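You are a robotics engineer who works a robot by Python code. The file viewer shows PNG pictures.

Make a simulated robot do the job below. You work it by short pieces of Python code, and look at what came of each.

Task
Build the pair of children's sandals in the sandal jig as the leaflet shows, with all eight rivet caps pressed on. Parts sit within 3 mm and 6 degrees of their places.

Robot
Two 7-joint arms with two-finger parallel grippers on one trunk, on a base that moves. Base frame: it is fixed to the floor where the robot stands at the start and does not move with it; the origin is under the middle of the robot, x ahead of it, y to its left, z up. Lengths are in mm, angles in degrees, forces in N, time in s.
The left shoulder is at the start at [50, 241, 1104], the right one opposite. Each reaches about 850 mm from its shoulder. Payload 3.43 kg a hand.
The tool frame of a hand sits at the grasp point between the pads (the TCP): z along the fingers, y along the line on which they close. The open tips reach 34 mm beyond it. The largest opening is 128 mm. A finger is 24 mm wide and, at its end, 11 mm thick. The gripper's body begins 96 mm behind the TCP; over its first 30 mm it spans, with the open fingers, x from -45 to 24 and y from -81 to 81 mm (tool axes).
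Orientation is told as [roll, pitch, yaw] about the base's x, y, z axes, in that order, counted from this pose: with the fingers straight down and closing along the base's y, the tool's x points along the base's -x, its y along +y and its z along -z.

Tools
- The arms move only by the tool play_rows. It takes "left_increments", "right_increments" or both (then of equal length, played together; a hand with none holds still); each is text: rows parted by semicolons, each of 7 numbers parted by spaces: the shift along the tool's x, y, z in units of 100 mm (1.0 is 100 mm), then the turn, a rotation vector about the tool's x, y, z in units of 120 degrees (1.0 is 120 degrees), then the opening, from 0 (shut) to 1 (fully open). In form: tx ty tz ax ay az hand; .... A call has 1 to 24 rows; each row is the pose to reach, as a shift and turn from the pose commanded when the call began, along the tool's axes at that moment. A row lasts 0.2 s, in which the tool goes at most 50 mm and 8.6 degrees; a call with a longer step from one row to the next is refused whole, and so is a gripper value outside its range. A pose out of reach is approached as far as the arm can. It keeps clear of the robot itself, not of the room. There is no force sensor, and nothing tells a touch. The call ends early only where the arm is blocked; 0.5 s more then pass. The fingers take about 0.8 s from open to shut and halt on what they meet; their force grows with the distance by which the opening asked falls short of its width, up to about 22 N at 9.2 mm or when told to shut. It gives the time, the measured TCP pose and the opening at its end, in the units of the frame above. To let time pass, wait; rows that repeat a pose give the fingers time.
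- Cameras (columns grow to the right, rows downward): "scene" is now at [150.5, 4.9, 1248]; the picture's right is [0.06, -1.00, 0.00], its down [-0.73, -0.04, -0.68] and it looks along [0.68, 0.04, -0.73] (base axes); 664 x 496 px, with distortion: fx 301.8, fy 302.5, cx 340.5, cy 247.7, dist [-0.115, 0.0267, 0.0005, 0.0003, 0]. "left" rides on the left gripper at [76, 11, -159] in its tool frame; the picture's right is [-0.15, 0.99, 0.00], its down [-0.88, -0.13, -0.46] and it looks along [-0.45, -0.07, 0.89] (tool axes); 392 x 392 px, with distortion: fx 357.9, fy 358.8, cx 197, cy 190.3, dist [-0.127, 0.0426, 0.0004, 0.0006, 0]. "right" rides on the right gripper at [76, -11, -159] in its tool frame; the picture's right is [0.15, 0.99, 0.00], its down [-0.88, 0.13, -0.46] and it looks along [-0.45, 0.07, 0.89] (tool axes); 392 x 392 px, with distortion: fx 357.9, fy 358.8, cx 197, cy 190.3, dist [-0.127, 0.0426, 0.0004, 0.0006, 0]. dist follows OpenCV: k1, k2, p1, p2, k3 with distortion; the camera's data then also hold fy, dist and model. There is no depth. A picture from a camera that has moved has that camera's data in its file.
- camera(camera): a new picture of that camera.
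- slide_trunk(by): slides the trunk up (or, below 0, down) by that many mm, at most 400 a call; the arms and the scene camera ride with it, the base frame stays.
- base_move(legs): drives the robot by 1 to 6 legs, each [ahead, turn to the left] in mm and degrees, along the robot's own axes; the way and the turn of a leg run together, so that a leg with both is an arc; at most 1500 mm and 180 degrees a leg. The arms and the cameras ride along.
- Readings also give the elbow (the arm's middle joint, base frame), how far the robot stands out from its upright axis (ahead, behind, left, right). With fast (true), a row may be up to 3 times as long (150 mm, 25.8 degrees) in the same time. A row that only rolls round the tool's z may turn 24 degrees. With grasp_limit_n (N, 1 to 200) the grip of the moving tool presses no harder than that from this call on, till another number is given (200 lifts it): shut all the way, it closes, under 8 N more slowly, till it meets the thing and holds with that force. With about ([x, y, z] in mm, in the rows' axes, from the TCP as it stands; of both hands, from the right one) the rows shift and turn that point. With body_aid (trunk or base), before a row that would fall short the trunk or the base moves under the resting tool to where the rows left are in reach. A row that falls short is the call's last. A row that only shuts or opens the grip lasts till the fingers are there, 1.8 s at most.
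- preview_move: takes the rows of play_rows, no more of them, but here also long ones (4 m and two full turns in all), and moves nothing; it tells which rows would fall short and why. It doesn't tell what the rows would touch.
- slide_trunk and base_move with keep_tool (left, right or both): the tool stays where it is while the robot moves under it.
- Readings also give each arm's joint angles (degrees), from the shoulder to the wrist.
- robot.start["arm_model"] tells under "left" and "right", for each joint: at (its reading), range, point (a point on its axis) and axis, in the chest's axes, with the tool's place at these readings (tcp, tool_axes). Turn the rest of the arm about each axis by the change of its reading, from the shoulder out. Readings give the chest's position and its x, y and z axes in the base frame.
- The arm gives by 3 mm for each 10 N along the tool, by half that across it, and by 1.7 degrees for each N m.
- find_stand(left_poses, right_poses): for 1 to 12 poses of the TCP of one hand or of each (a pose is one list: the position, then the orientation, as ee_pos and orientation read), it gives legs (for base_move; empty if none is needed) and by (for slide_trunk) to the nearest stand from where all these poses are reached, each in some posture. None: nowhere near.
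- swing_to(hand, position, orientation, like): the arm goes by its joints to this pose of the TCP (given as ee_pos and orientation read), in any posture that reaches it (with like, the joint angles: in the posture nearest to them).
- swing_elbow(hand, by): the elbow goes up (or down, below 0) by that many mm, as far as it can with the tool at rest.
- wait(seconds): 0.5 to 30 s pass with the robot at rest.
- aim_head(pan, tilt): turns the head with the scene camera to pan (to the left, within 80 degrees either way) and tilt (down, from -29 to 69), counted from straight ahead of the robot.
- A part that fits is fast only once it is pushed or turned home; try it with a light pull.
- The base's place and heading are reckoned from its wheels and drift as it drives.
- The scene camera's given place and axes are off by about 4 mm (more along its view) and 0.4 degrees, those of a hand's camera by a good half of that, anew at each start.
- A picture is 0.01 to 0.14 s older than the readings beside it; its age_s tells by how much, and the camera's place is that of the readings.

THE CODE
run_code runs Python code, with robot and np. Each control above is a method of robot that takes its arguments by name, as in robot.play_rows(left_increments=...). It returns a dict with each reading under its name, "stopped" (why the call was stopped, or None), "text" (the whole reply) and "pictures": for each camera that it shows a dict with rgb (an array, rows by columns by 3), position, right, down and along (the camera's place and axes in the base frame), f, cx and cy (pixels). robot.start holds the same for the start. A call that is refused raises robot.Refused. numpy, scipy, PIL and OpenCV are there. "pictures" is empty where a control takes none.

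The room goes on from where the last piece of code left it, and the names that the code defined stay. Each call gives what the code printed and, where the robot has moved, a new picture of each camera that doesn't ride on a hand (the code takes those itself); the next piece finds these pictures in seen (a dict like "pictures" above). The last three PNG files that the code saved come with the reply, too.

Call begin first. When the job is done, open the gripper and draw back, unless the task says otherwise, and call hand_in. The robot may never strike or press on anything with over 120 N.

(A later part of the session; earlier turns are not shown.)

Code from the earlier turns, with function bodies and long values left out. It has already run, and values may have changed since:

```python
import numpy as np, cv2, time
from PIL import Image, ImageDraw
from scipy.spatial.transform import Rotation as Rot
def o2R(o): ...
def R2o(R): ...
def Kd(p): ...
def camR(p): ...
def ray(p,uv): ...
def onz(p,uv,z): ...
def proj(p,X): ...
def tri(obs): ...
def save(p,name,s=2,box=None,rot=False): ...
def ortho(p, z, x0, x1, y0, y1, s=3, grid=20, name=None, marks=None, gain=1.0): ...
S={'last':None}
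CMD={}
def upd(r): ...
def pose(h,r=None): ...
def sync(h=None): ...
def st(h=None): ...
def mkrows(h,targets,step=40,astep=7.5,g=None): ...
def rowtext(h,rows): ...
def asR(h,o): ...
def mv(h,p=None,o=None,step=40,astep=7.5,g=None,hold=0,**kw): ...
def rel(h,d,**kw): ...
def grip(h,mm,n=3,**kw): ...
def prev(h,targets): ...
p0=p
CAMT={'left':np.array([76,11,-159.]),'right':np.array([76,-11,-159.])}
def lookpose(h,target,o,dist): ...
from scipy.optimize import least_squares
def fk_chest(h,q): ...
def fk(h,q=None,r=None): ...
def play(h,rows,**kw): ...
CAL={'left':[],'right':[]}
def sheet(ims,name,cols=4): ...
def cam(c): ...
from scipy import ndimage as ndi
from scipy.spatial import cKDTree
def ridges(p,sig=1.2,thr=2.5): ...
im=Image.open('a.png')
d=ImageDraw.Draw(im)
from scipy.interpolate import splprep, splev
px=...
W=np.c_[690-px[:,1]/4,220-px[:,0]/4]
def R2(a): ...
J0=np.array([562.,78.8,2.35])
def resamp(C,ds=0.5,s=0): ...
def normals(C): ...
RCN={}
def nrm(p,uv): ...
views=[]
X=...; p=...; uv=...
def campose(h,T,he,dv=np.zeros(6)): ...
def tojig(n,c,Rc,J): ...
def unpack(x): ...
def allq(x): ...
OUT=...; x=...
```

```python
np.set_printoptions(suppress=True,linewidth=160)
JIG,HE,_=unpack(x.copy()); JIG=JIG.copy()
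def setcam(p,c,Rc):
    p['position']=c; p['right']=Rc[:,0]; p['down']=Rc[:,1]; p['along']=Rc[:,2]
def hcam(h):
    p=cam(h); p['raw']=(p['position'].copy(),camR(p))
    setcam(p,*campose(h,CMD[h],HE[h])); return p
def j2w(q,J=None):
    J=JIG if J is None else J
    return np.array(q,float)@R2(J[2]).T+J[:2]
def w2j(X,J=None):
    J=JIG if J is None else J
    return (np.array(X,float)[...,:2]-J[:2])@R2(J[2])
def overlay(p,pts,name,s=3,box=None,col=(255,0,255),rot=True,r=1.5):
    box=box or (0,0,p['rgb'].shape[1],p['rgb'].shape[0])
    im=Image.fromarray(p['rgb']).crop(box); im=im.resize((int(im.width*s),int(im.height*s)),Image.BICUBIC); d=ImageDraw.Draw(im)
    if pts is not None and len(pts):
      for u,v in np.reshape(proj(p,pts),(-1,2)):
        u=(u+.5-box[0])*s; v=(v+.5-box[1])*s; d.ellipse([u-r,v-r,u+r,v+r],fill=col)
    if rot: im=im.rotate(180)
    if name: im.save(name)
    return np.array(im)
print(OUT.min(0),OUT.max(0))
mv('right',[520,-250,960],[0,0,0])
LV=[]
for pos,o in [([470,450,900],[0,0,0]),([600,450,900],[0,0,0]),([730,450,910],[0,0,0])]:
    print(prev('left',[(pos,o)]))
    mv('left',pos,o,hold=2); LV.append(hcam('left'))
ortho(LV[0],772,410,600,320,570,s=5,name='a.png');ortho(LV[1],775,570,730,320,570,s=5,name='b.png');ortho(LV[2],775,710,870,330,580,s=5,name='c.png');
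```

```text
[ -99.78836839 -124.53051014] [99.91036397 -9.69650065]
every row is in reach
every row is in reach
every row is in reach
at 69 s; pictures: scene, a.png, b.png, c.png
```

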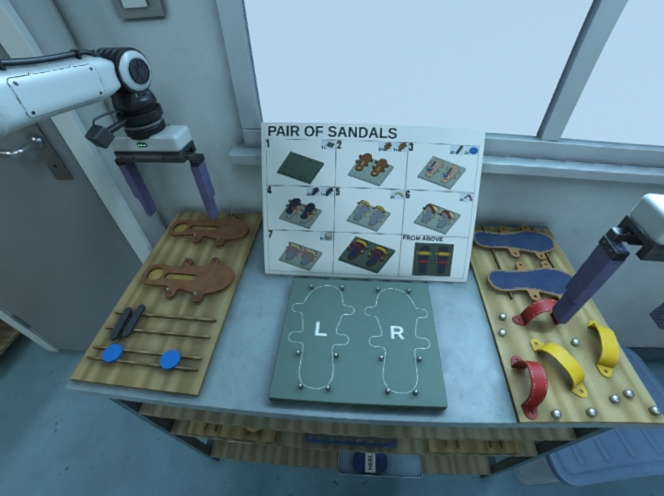

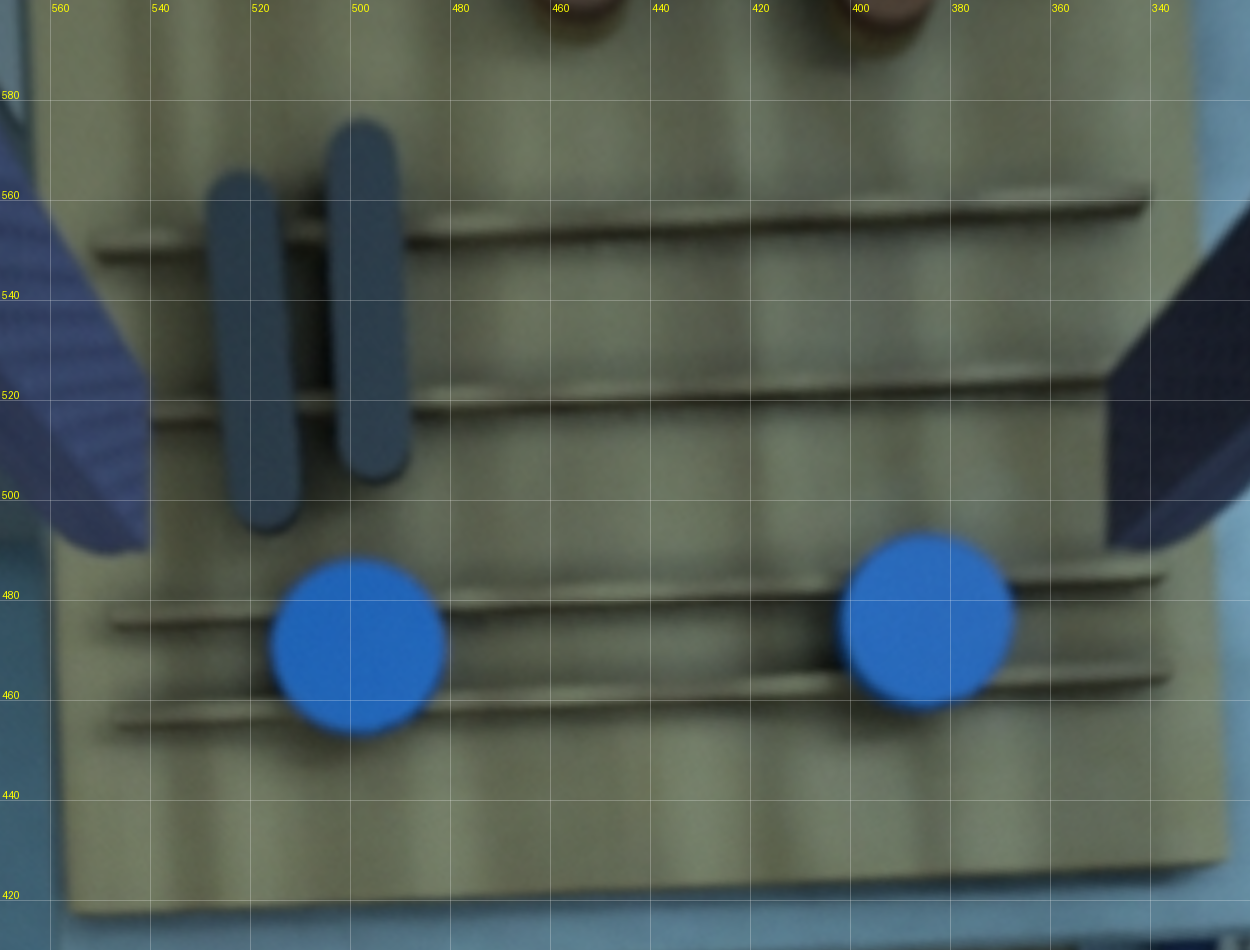

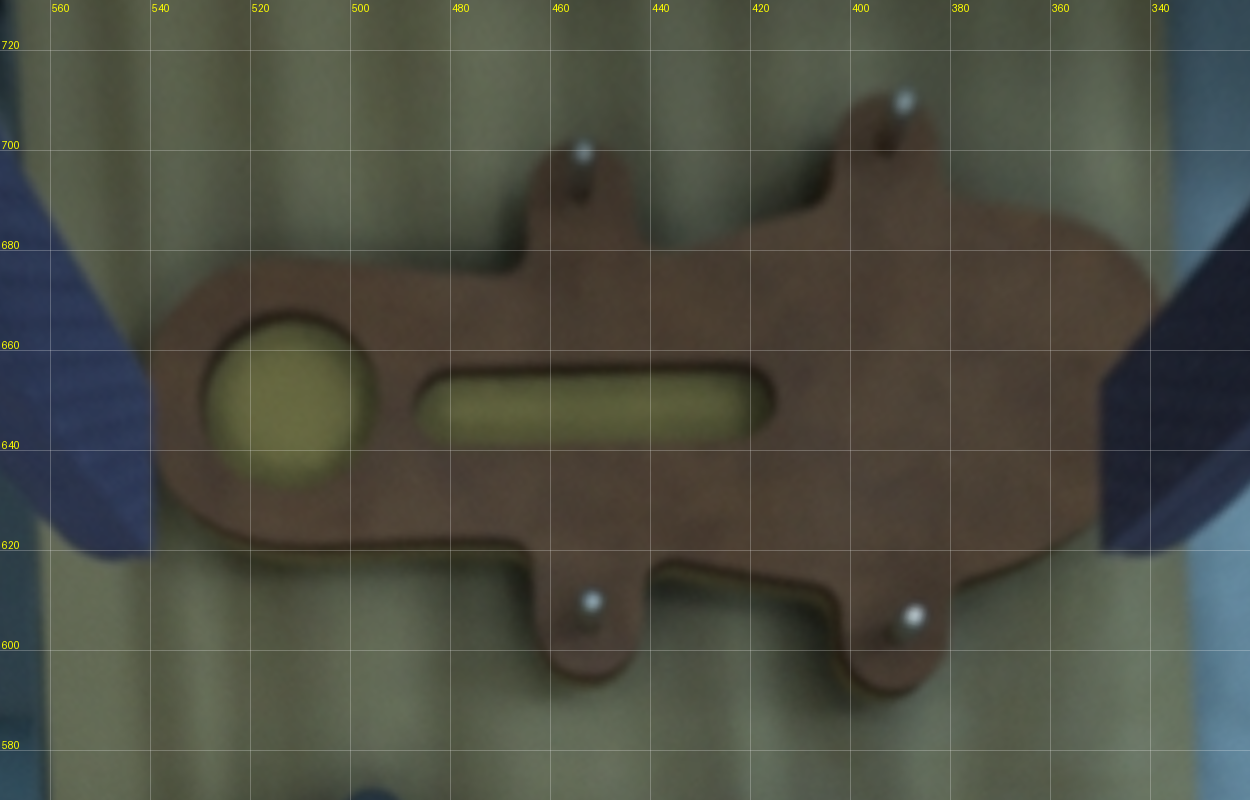

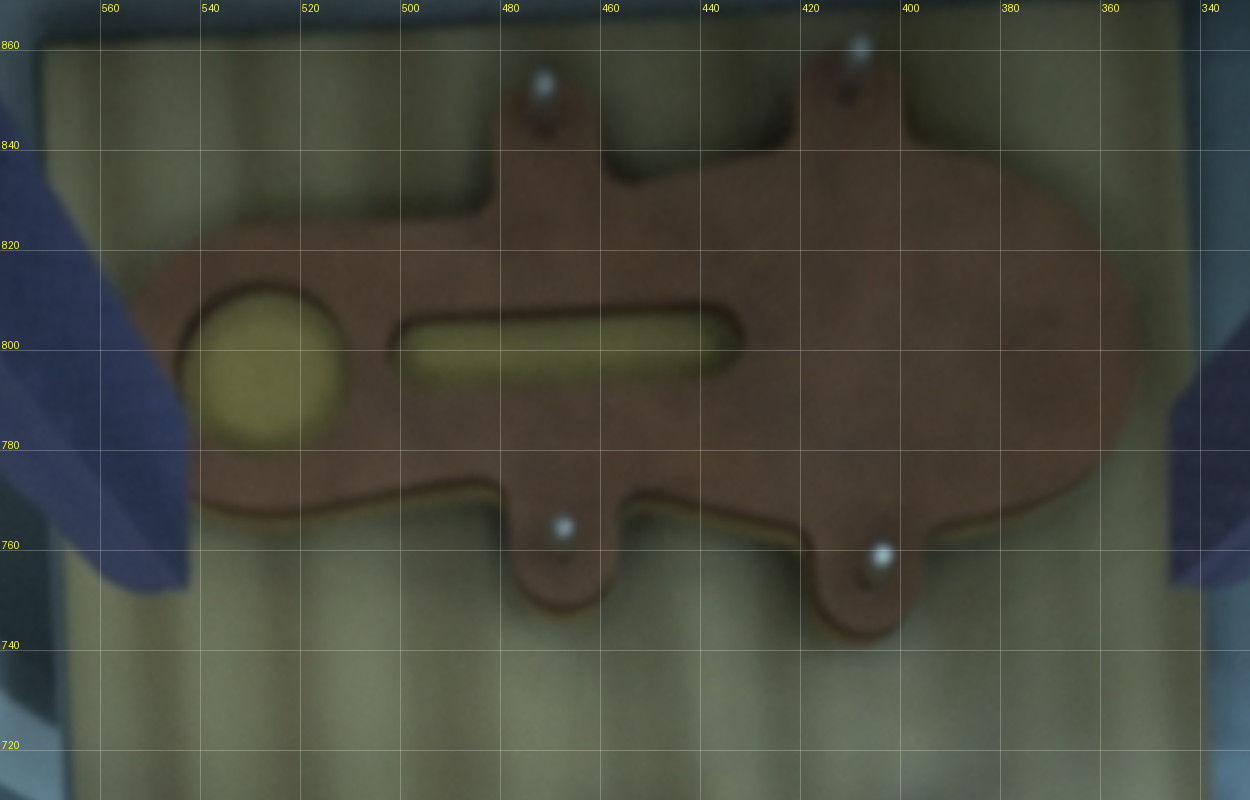

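```python
mv('left',[600,450,940],[0,0,0])
RV=[]
for pos,o in [([470,-280,920],[0,0,0]),([560,-280,920],[0,0,0]),([660,-270,920],[0,0,0]),([750,-260,920],[0,0,0])]:
    print(prev('right',[(pos,o)]))
    mv('right',pos,o,hold=2); RV.append(hcam('right'))
ortho(RV[0],765,420,660,-420,-150,s=4.5,name='a.png');ortho(RV[2],775,620,900,-410,-140,s=4.5,name='b.png');save(RV[3],'c.png',2.5,rot=True)
```

```text
every row is in reach
every row is in reach
every row is in reach
every row is in reach
at 74 s; pictures: scene, a.png, b.png, c.png
```

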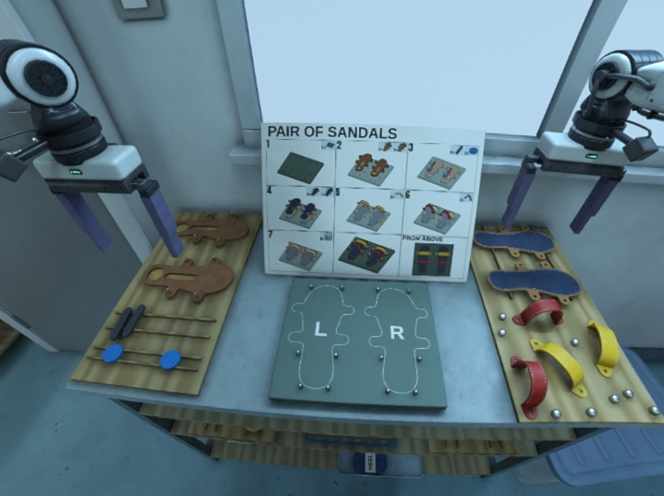

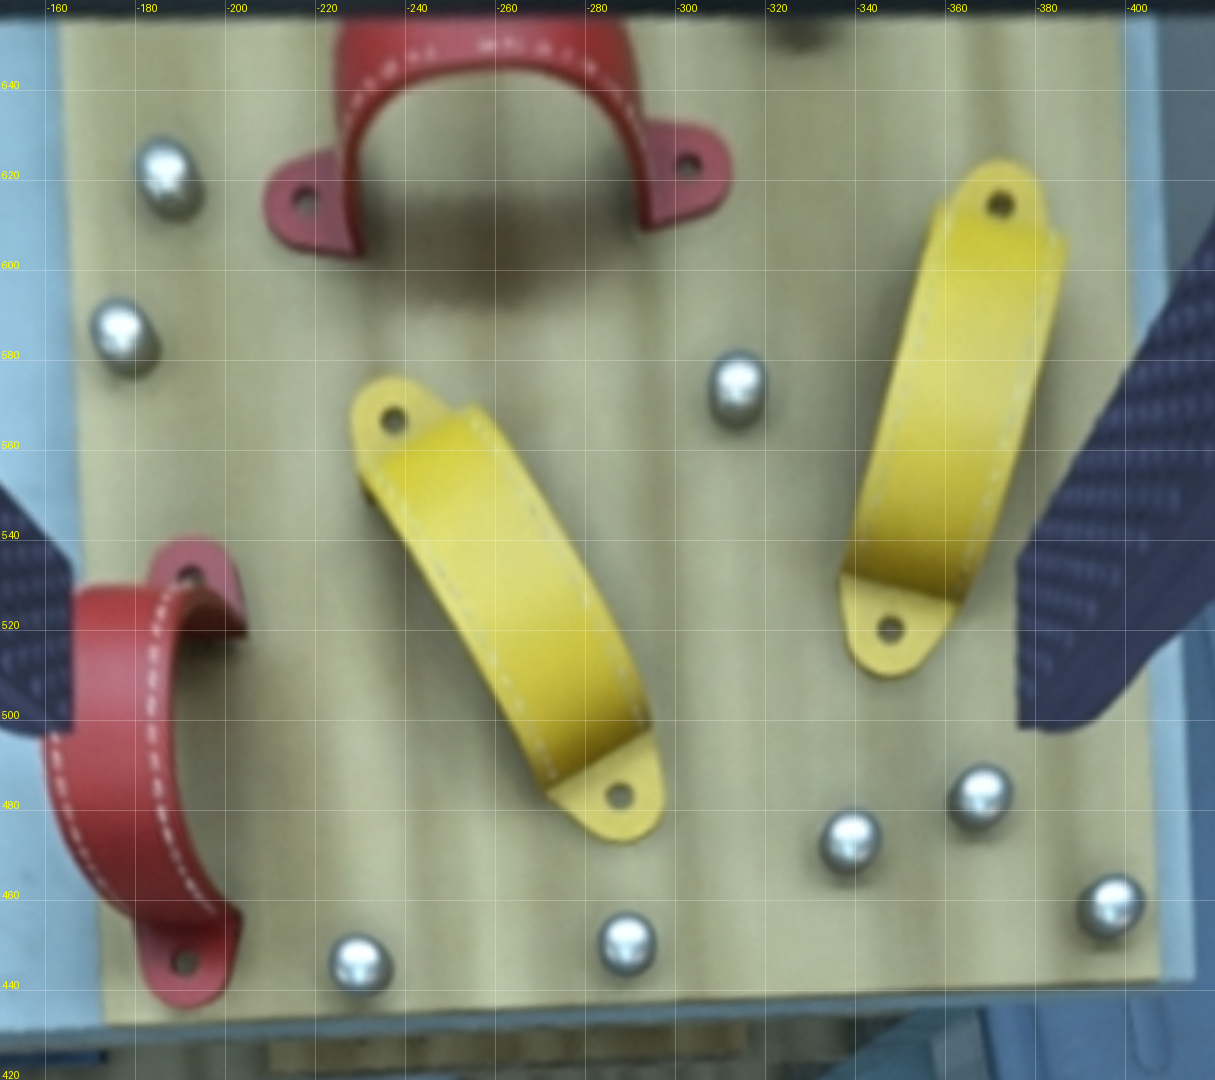

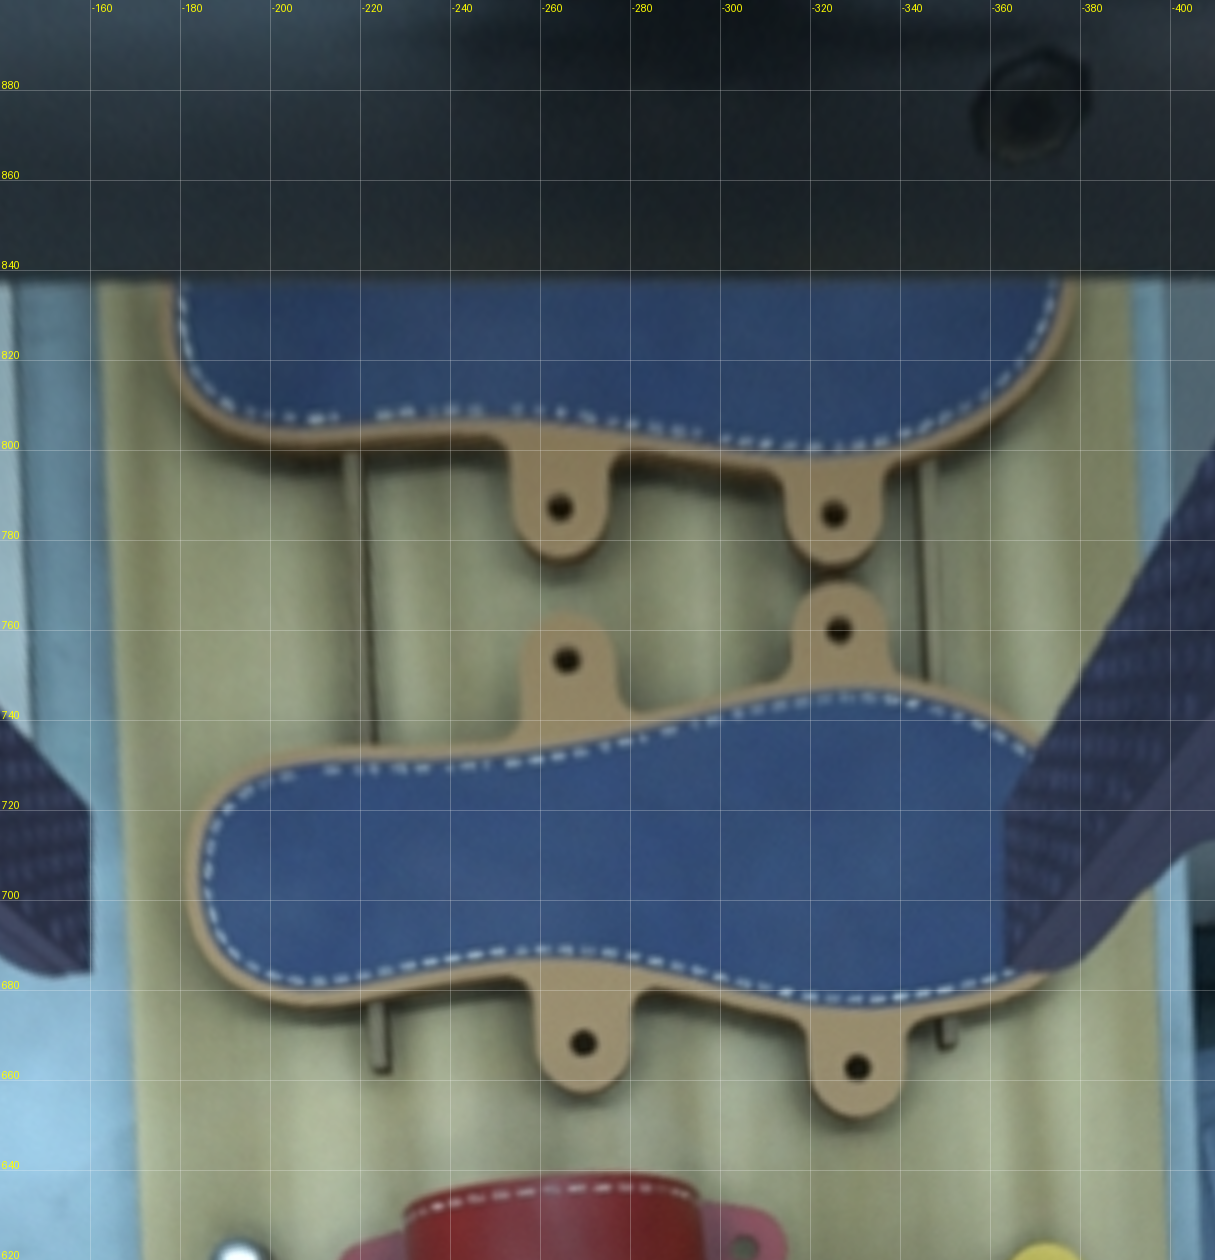

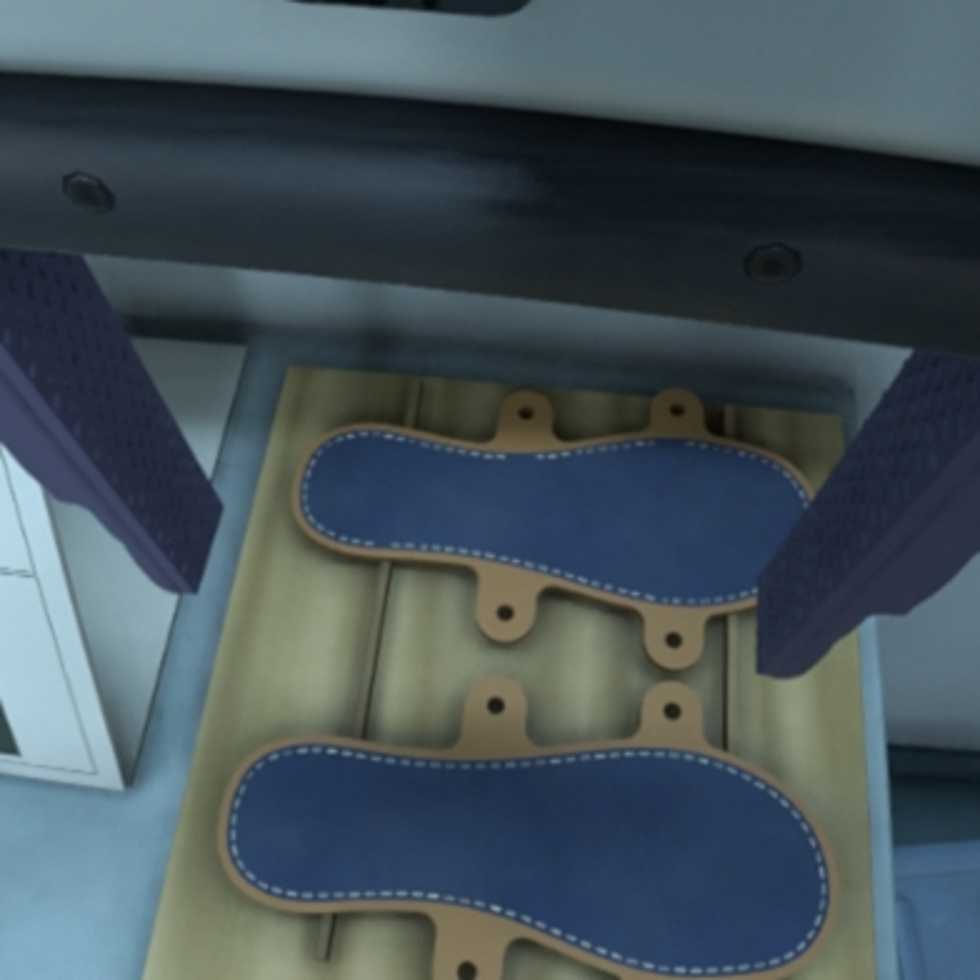

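```python
def unrot(uv,s,box=(0,0,392,392)):
    uv=np.array(uv,float); return np.array([box[2],box[3]])-uv/s-0.5
print(onz(RV[3],unrot([(850,385),(560,345),(260,335),(290,366),(840,417),(125,789)],2.5),757))
mv('right',[560,-330,940],[0,0,0])
ps=cam('scene'); save(ps,'a.png',2); save(p0,'b.png',2)
```

```text
[[ 918.02718933 -398.42146595  757.        ]
 [ 918.92295832 -268.59412404  757.        ]
 [ 904.8700823  -134.01476921  757.        ]
 [ 890.07729578 -152.08838826  757.        ]
 [ 900.22652354 -393.19857619  757.        ]
 [ 703.62085868 -138.10923164  757.        ]]
at 76 s; pictures: scene, a.png, b.png
```

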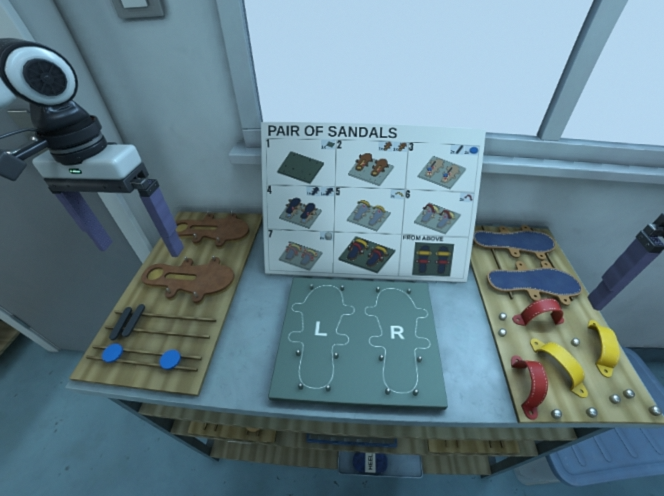

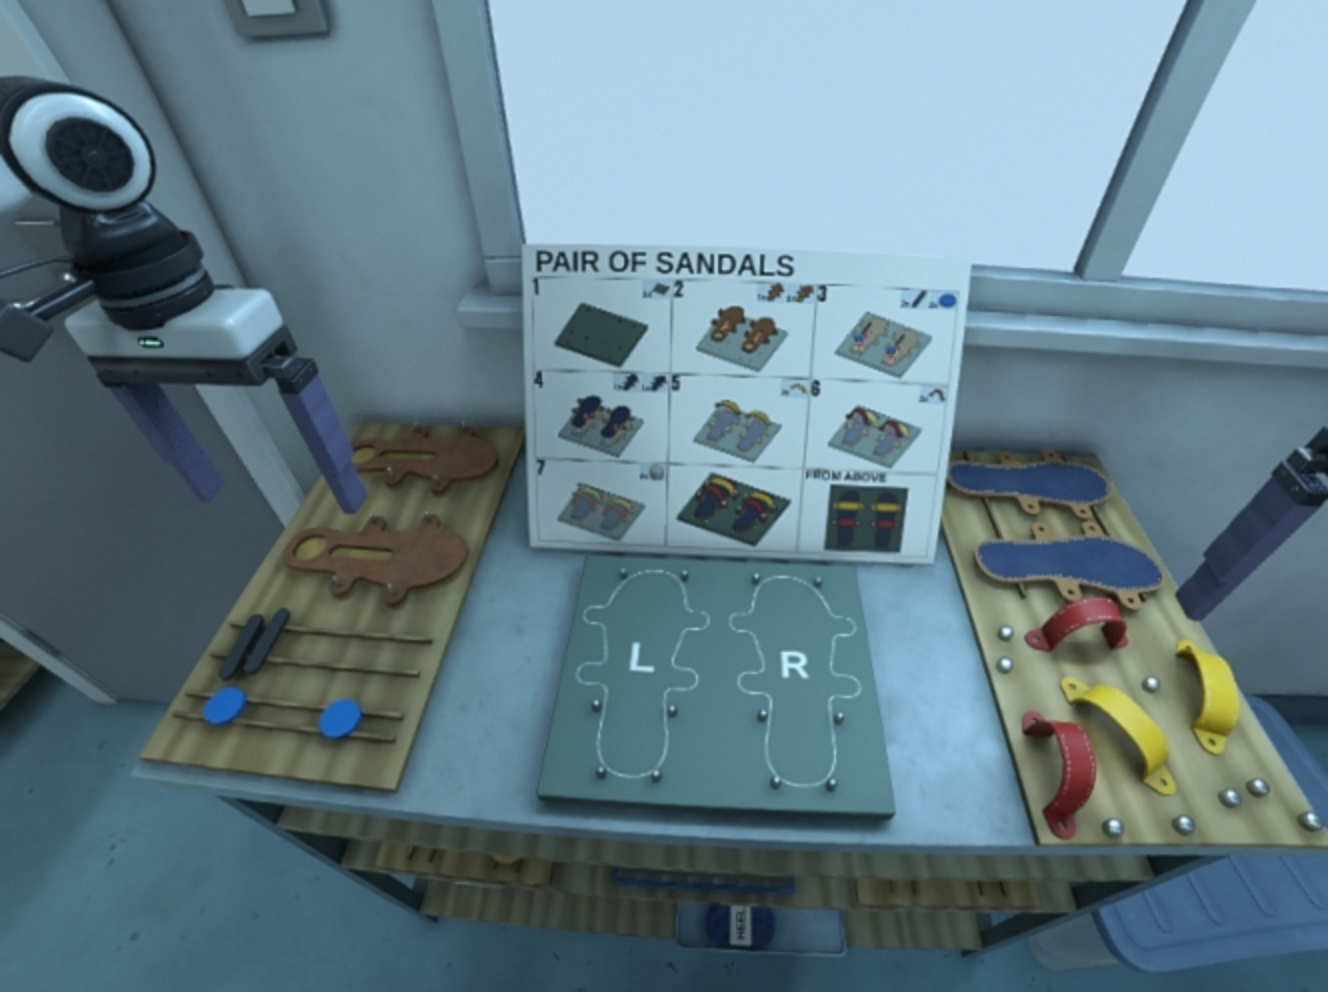

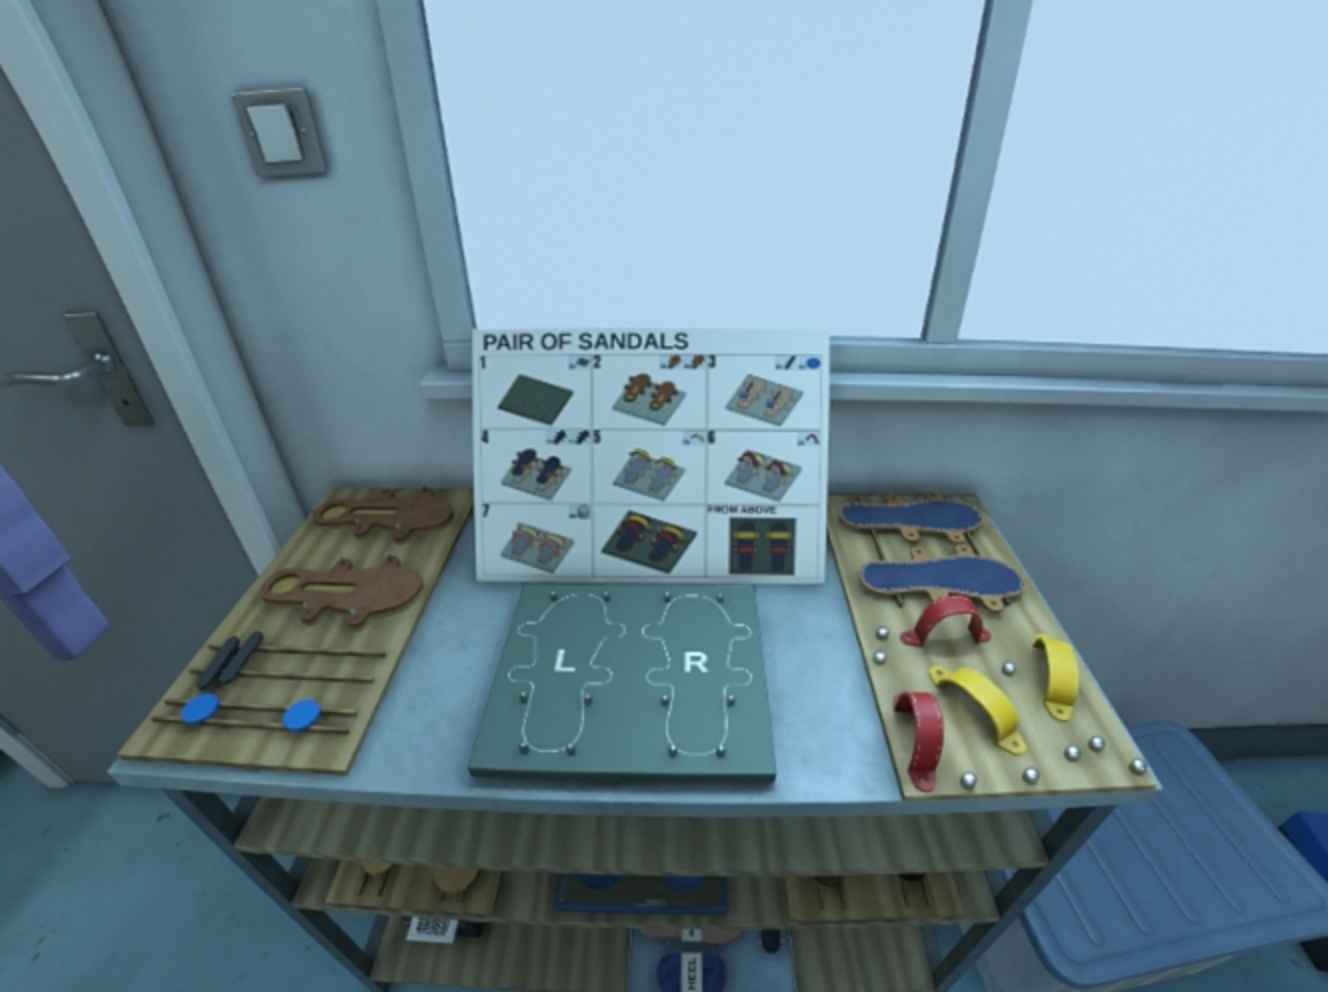

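```python
h2=lambda u,v:(u/2-.25,v/2-.25)
for n,a,b in [('sill front-left top',(457,307),(420,382)),('sill back-left',(467,290),(431,370)),('switch BL',(248,38),(259,178)),('switch BR',(329,32),(327,174)),('mullion foot',(1088,280),(929,342)),('leaf TL',(523,244),(472,329)),('leaf TR',(971,262),(829,335)),('leaf BL',(530,548),(476,581)),('leaf BR',(934,563),(824,584))]:
    X,e=tri([(ps,h2(*a)),(p0,h2(*b))]); print(n,X.round(),e,w2j(X).round())
for h,pos in [('left',[800,450,800]),('left',[650,440,800]),('right',[835,-295,805]),('right',[710,-298,805])]:
    print(h,pos,prev(h,[([pos[0]-80,pos[1],900],[0,0,-90]),([pos[0],pos[1],860],[0,0,-90]),(pos,[0,0,-90])]))
```

```text
sill front-left top [864. 390. 940.] [0.17, 0.17] [317. 300.]
sill back-left [925. 404. 930.] [1.1, 1.1] [378. 310.]
switch BL [1066.  680. 1181.] [1.82, 1.82] [531. 580.]
switch BR [ 615.  288. 1222.] [0.39, 0.39] [ 63. 209.]
mullion foot [ 878. -264. 1004.] [0.52, 0.52] [ 302. -354.]
leaf TL [ 844.  295. 1021.] [0.58, 0.58] [292. 205.]
leaf TR [ 864. -136. 1015.] [2.5, 2.5] [ 293. -226.]
leaf BL [684. 287. 759.] [0.14, 0.14] [132. 204.]
leaf BR [ 707. -142.  756.] [1.58, 1.58] [ 136. -225.]
left [800, 450, 800] left hand would fall short: row 2, 3 (row 2: the arm is stretched; short by 31.0 mm and 0.0 degrees; no clear posture reaches the last pose from here; it does with the base 100.0 mm ahead and 0.0 to the left; it does with the tool turned by [21.0, -21.0, 0.0] degrees about the base axes; with body_aid the robot looks for a place from which the rows are in reach)
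left [650, 440, 800] every row is in reach
right [835, -295, 805] right hand would fall short: row 2, 3 (row 2: the arm is stretched; short by 40.0 mm and 0.0 degrees; no clear posture reaches the last pose from here; it does with the base 100.0 mm ahead and 0.0 to the left; it does with the tool turned by [0.0, -30.0, 0.0] degrees about the base axes; with body_aid the robot looks for a place from which the rows are in reach)
right [710, -298, 805] every row is in reach
at 76 s; pictures: scene
```

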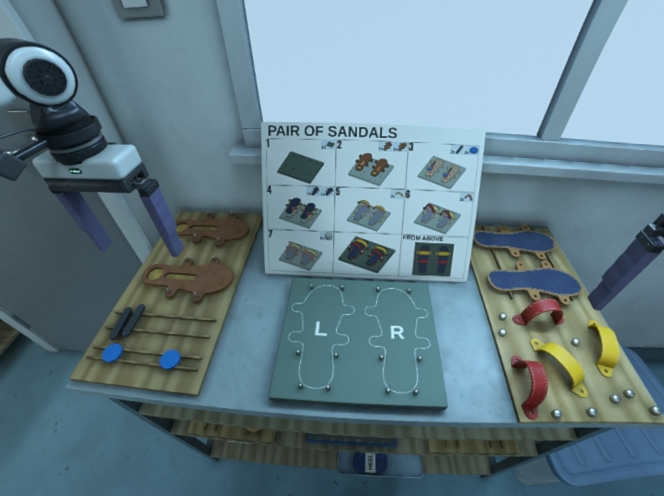

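```python
X=onz(p0,[h2(1290,758),h2(100,783)],0); print(X,w2j(X))
mv('right',[700,-300,900],[0,-45,0],hold=2); a=hcam('right')
mv('right',[700,-300,1080],[0,-20,0],hold=2); b=hcam('right')
save(a,'a.png',2.5,rot=True); save(b,'b.png',2.5,rot=True); SA,SB=a,b
```

```text
[[  935.53187515 -1431.33486969     0.        ]
 [  724.99465218  1394.16126249     0.        ]] [[  307.46839541 -1523.37286606]
 [  221.89511353  1308.66377365]]
at 79 s; pictures: scene, a.png, b.png
```

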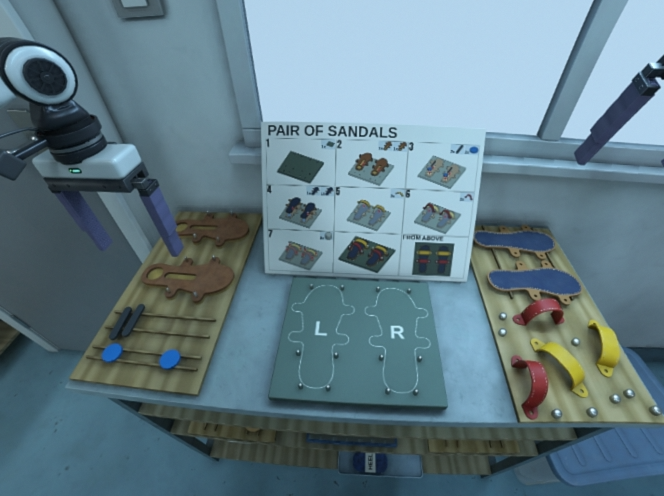

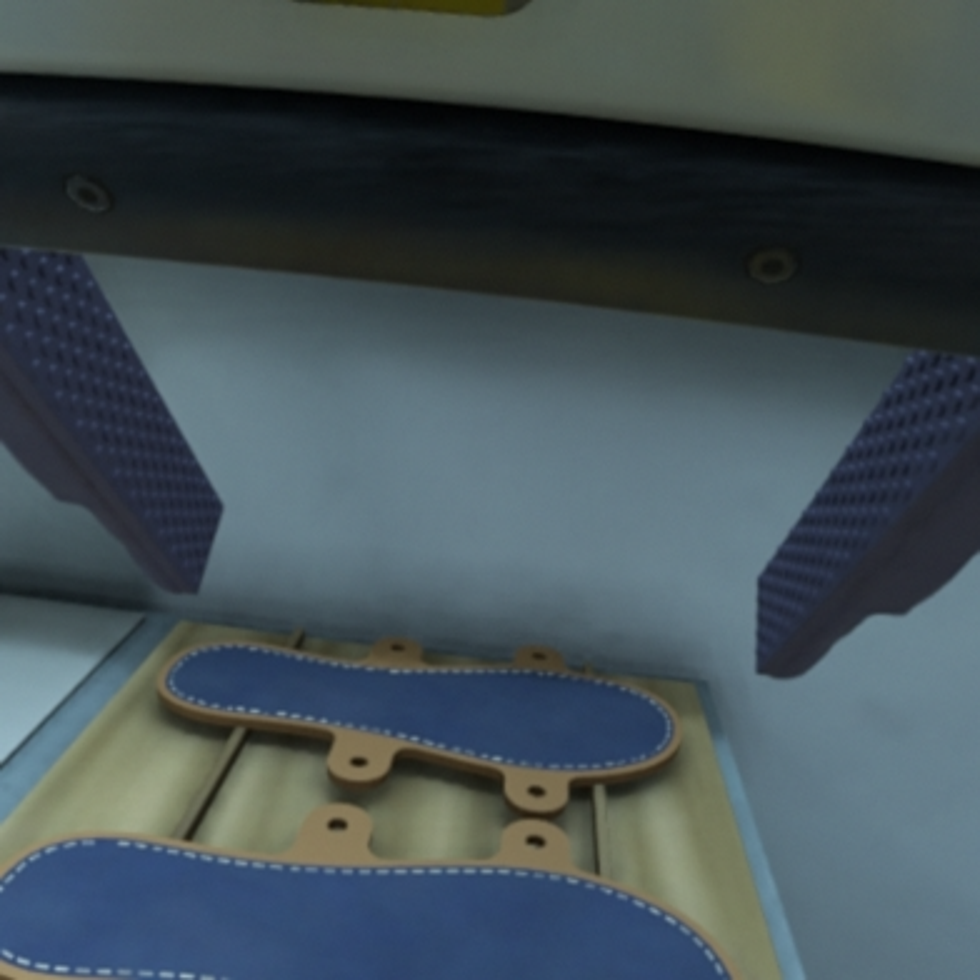

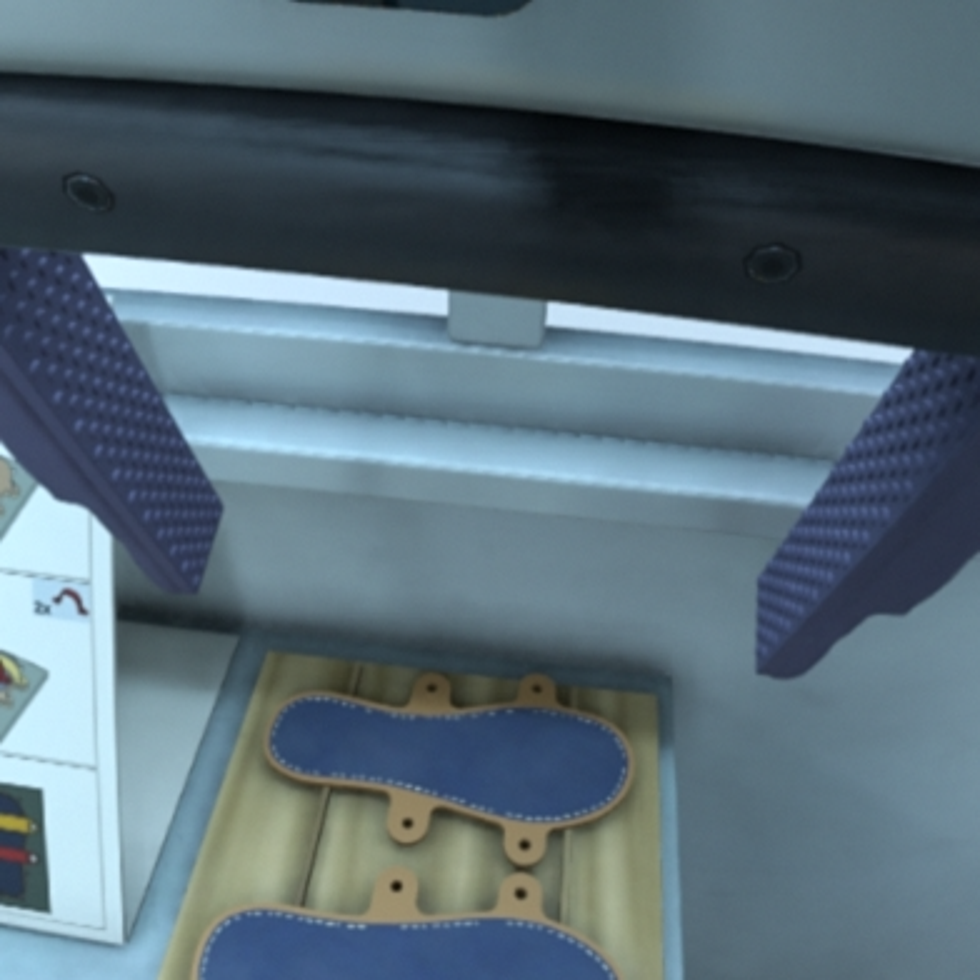

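```python
print(prev('right',[([700,-300,960],[0,-60,0])]))
mv('right',[700,-300,960],[0,-60,0],hold=2); SA=hcam('right'); save(SA,'a.png',2.5,rot=True)
```

```text
every row is in reach
at 81 s; pictures: scene, a.png
```

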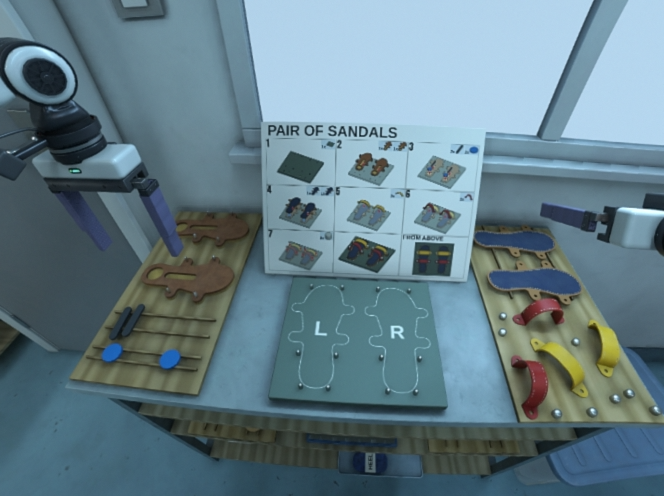

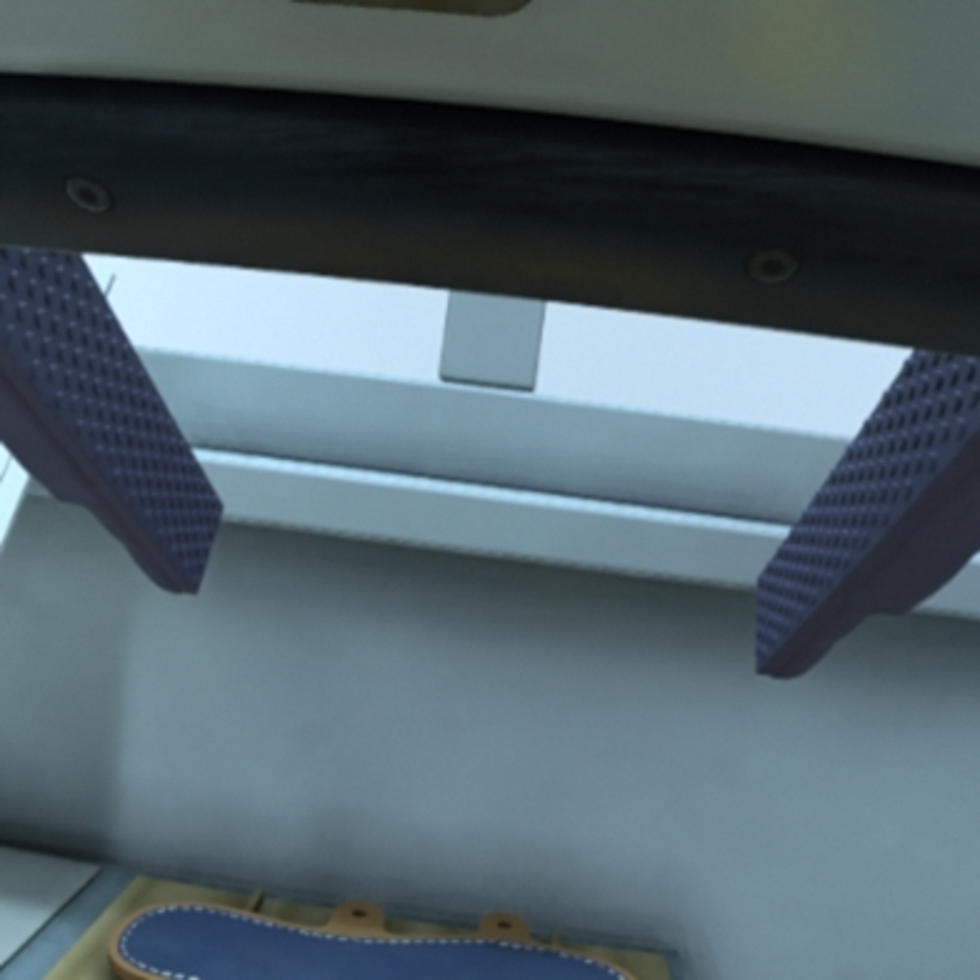

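```python
u=lambda a,b:unrot((a,b),2.5)
for n,a,b in [('mullion L',(440,380),(448,341)),('mullion R',(534,391),(543,349))]:
    X,e=tri([(SA,u(*a)),(SB,u(*b))]); print(n,X.round(),e,w2j(X).round())
def line_tri(pa,uva,pb,uvb):
    r=ray(pb,uvb); n=np.cross(r[0],r[1]); v=ray(pa,uva); o=pa['position']
    t=((pb['position']-o)@n)/(v@n); return o+v*t[:,None]
for n,a,b in [('sill top front',[(250,467),(750,533)],[(250,449),(750,497)]),('sill bottom front',[(250,520),(750,582)],[(250,484),(750,537)]),('sill top back',[(250,453),(750,519)],[(250,403),(750,451)]),('frame top front',[(250,359),(750,424)],[(250,331),(750,380)])]:
    X=line_tri(SA,unrot(a,2.5),SB,unrot(b,2.5)); print(n,X.round().tolist(),w2j(X).round().tolist())
for a,b in [((526,412),(431,688)),((677,410),(537,689)),((505,613),(407,824)),((674,640),(524,845)),((496,705),(396,886)),((672,711),(520,894)),((290,366),(267,652)),((840,417),(657,694)),((125,789),(124,944))]:
    print(tri([(RV[3],u(*a)),(SB,u(*b))]))
mv('right',[560,-330,940],[0,0,0]);
```

```text
mullion L [ 884. -263. 1000.] [0.01, 0.01] [ 307. -354.]
mullion R [ 886. -302. 1000.] [0.57, 0.57] [ 308. -393.]
sill top front [[851.0, -200.0, 956.0], [861.0, -389.0, 956.0]] [[277.0, -290.0], [279.0, -479.0]]
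sill bottom front [[850.0, -203.0, 937.0], [856.0, -391.0, 939.0]] [[276.0, -292.0], [274.0, -480.0]]
sill top back [[876.0, -191.0, 961.0], [887.0, -394.0, 961.0]] [[303.0, -281.0], [305.0, -485.0]]
frame top front [[876.0, -186.0, 998.0], [886.0, -388.0, 998.0]] [[303.0, -277.0], [304.0, -479.0]]
(array([ 875.7826556 , -258.87503391,  766.5413248 ]), [0.46, 0.46])
(array([ 884.65123938, -320.43899685,  768.87646726]), [0.27, 0.27])
(array([ 783.12457294, -263.54573042,  778.8556997 ]), [0.67, 0.67])
(array([ 782.1821467 , -323.60530427,  778.0883488 ]), [0.52, 0.52])
(array([ 748.91117293, -265.32374032,  782.52118823]), [0.58, 0.58])
(array([ 756.73887644, -324.62689268,  777.98078212]), [0.51, 0.51])
(array([ 869.24036005, -164.0376705 ,  787.22054114]), [0.51, 0.51])
(array([ 899.64934774, -392.65904106,  759.20447896]), [0.81, 0.81])
(array([ 702.1462912 , -144.81875427,  771.59004345]), [0.5, 0.5])
at 83 s; pictures: scene
```

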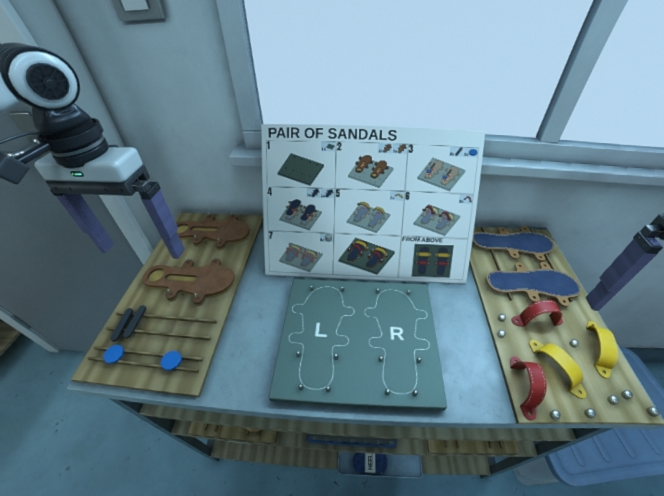

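```python
print(S['last']['chest position'],S['last']['robot x, y, heading'],S['last']['trunk travel left (down, up)']); st()
SV=[]
for pos,o in [([650,440,900],[0,0,-90]),([650,400,870],[0,0,-90]),([620,400,880],[0,0,-45]),([600,425,870],[0,0,0]),([650,440,880],[0,0,50])]:
    t=prev('left',[(pos,o)]); 
    if 'every' not in t: print(pos,t); continue
    mv('left',pos,o,hold=2); SV.append(hcam('left'))
sheet([ortho(p,772,575,725,325,555,s=3,gain=1.5) for p in SV],'a.png',2)
save(SV[0],'b.png',2.5,rot=True)
```

```text
[137.9, 71.7, 1108.6] [135.3, 68.6, 3.0] [-276.0, 125.0]
left t 83.1 [598.9, 448.3, 941.3] [0.0, 0.1, 0.1] open 128.1 err [-1.1 -1.7  1.3] [-0.   0.1  0.1] J [120.9, 56.9, -120.3, 92.9, 106.1, -85.6, 28.1]
right t 83.1 [561.5, -327.9, 938.9] [0.1, -0.1, 0.2] open 128.0 err [ 1.5  2.1 -1.1] [ 0.1 -0.1  0.2] J [121.8, 77.5, -114.1, 105.6, -81.6, 94.8, -150.1]
at 92 s; pictures: scene, a.png, b.png
```

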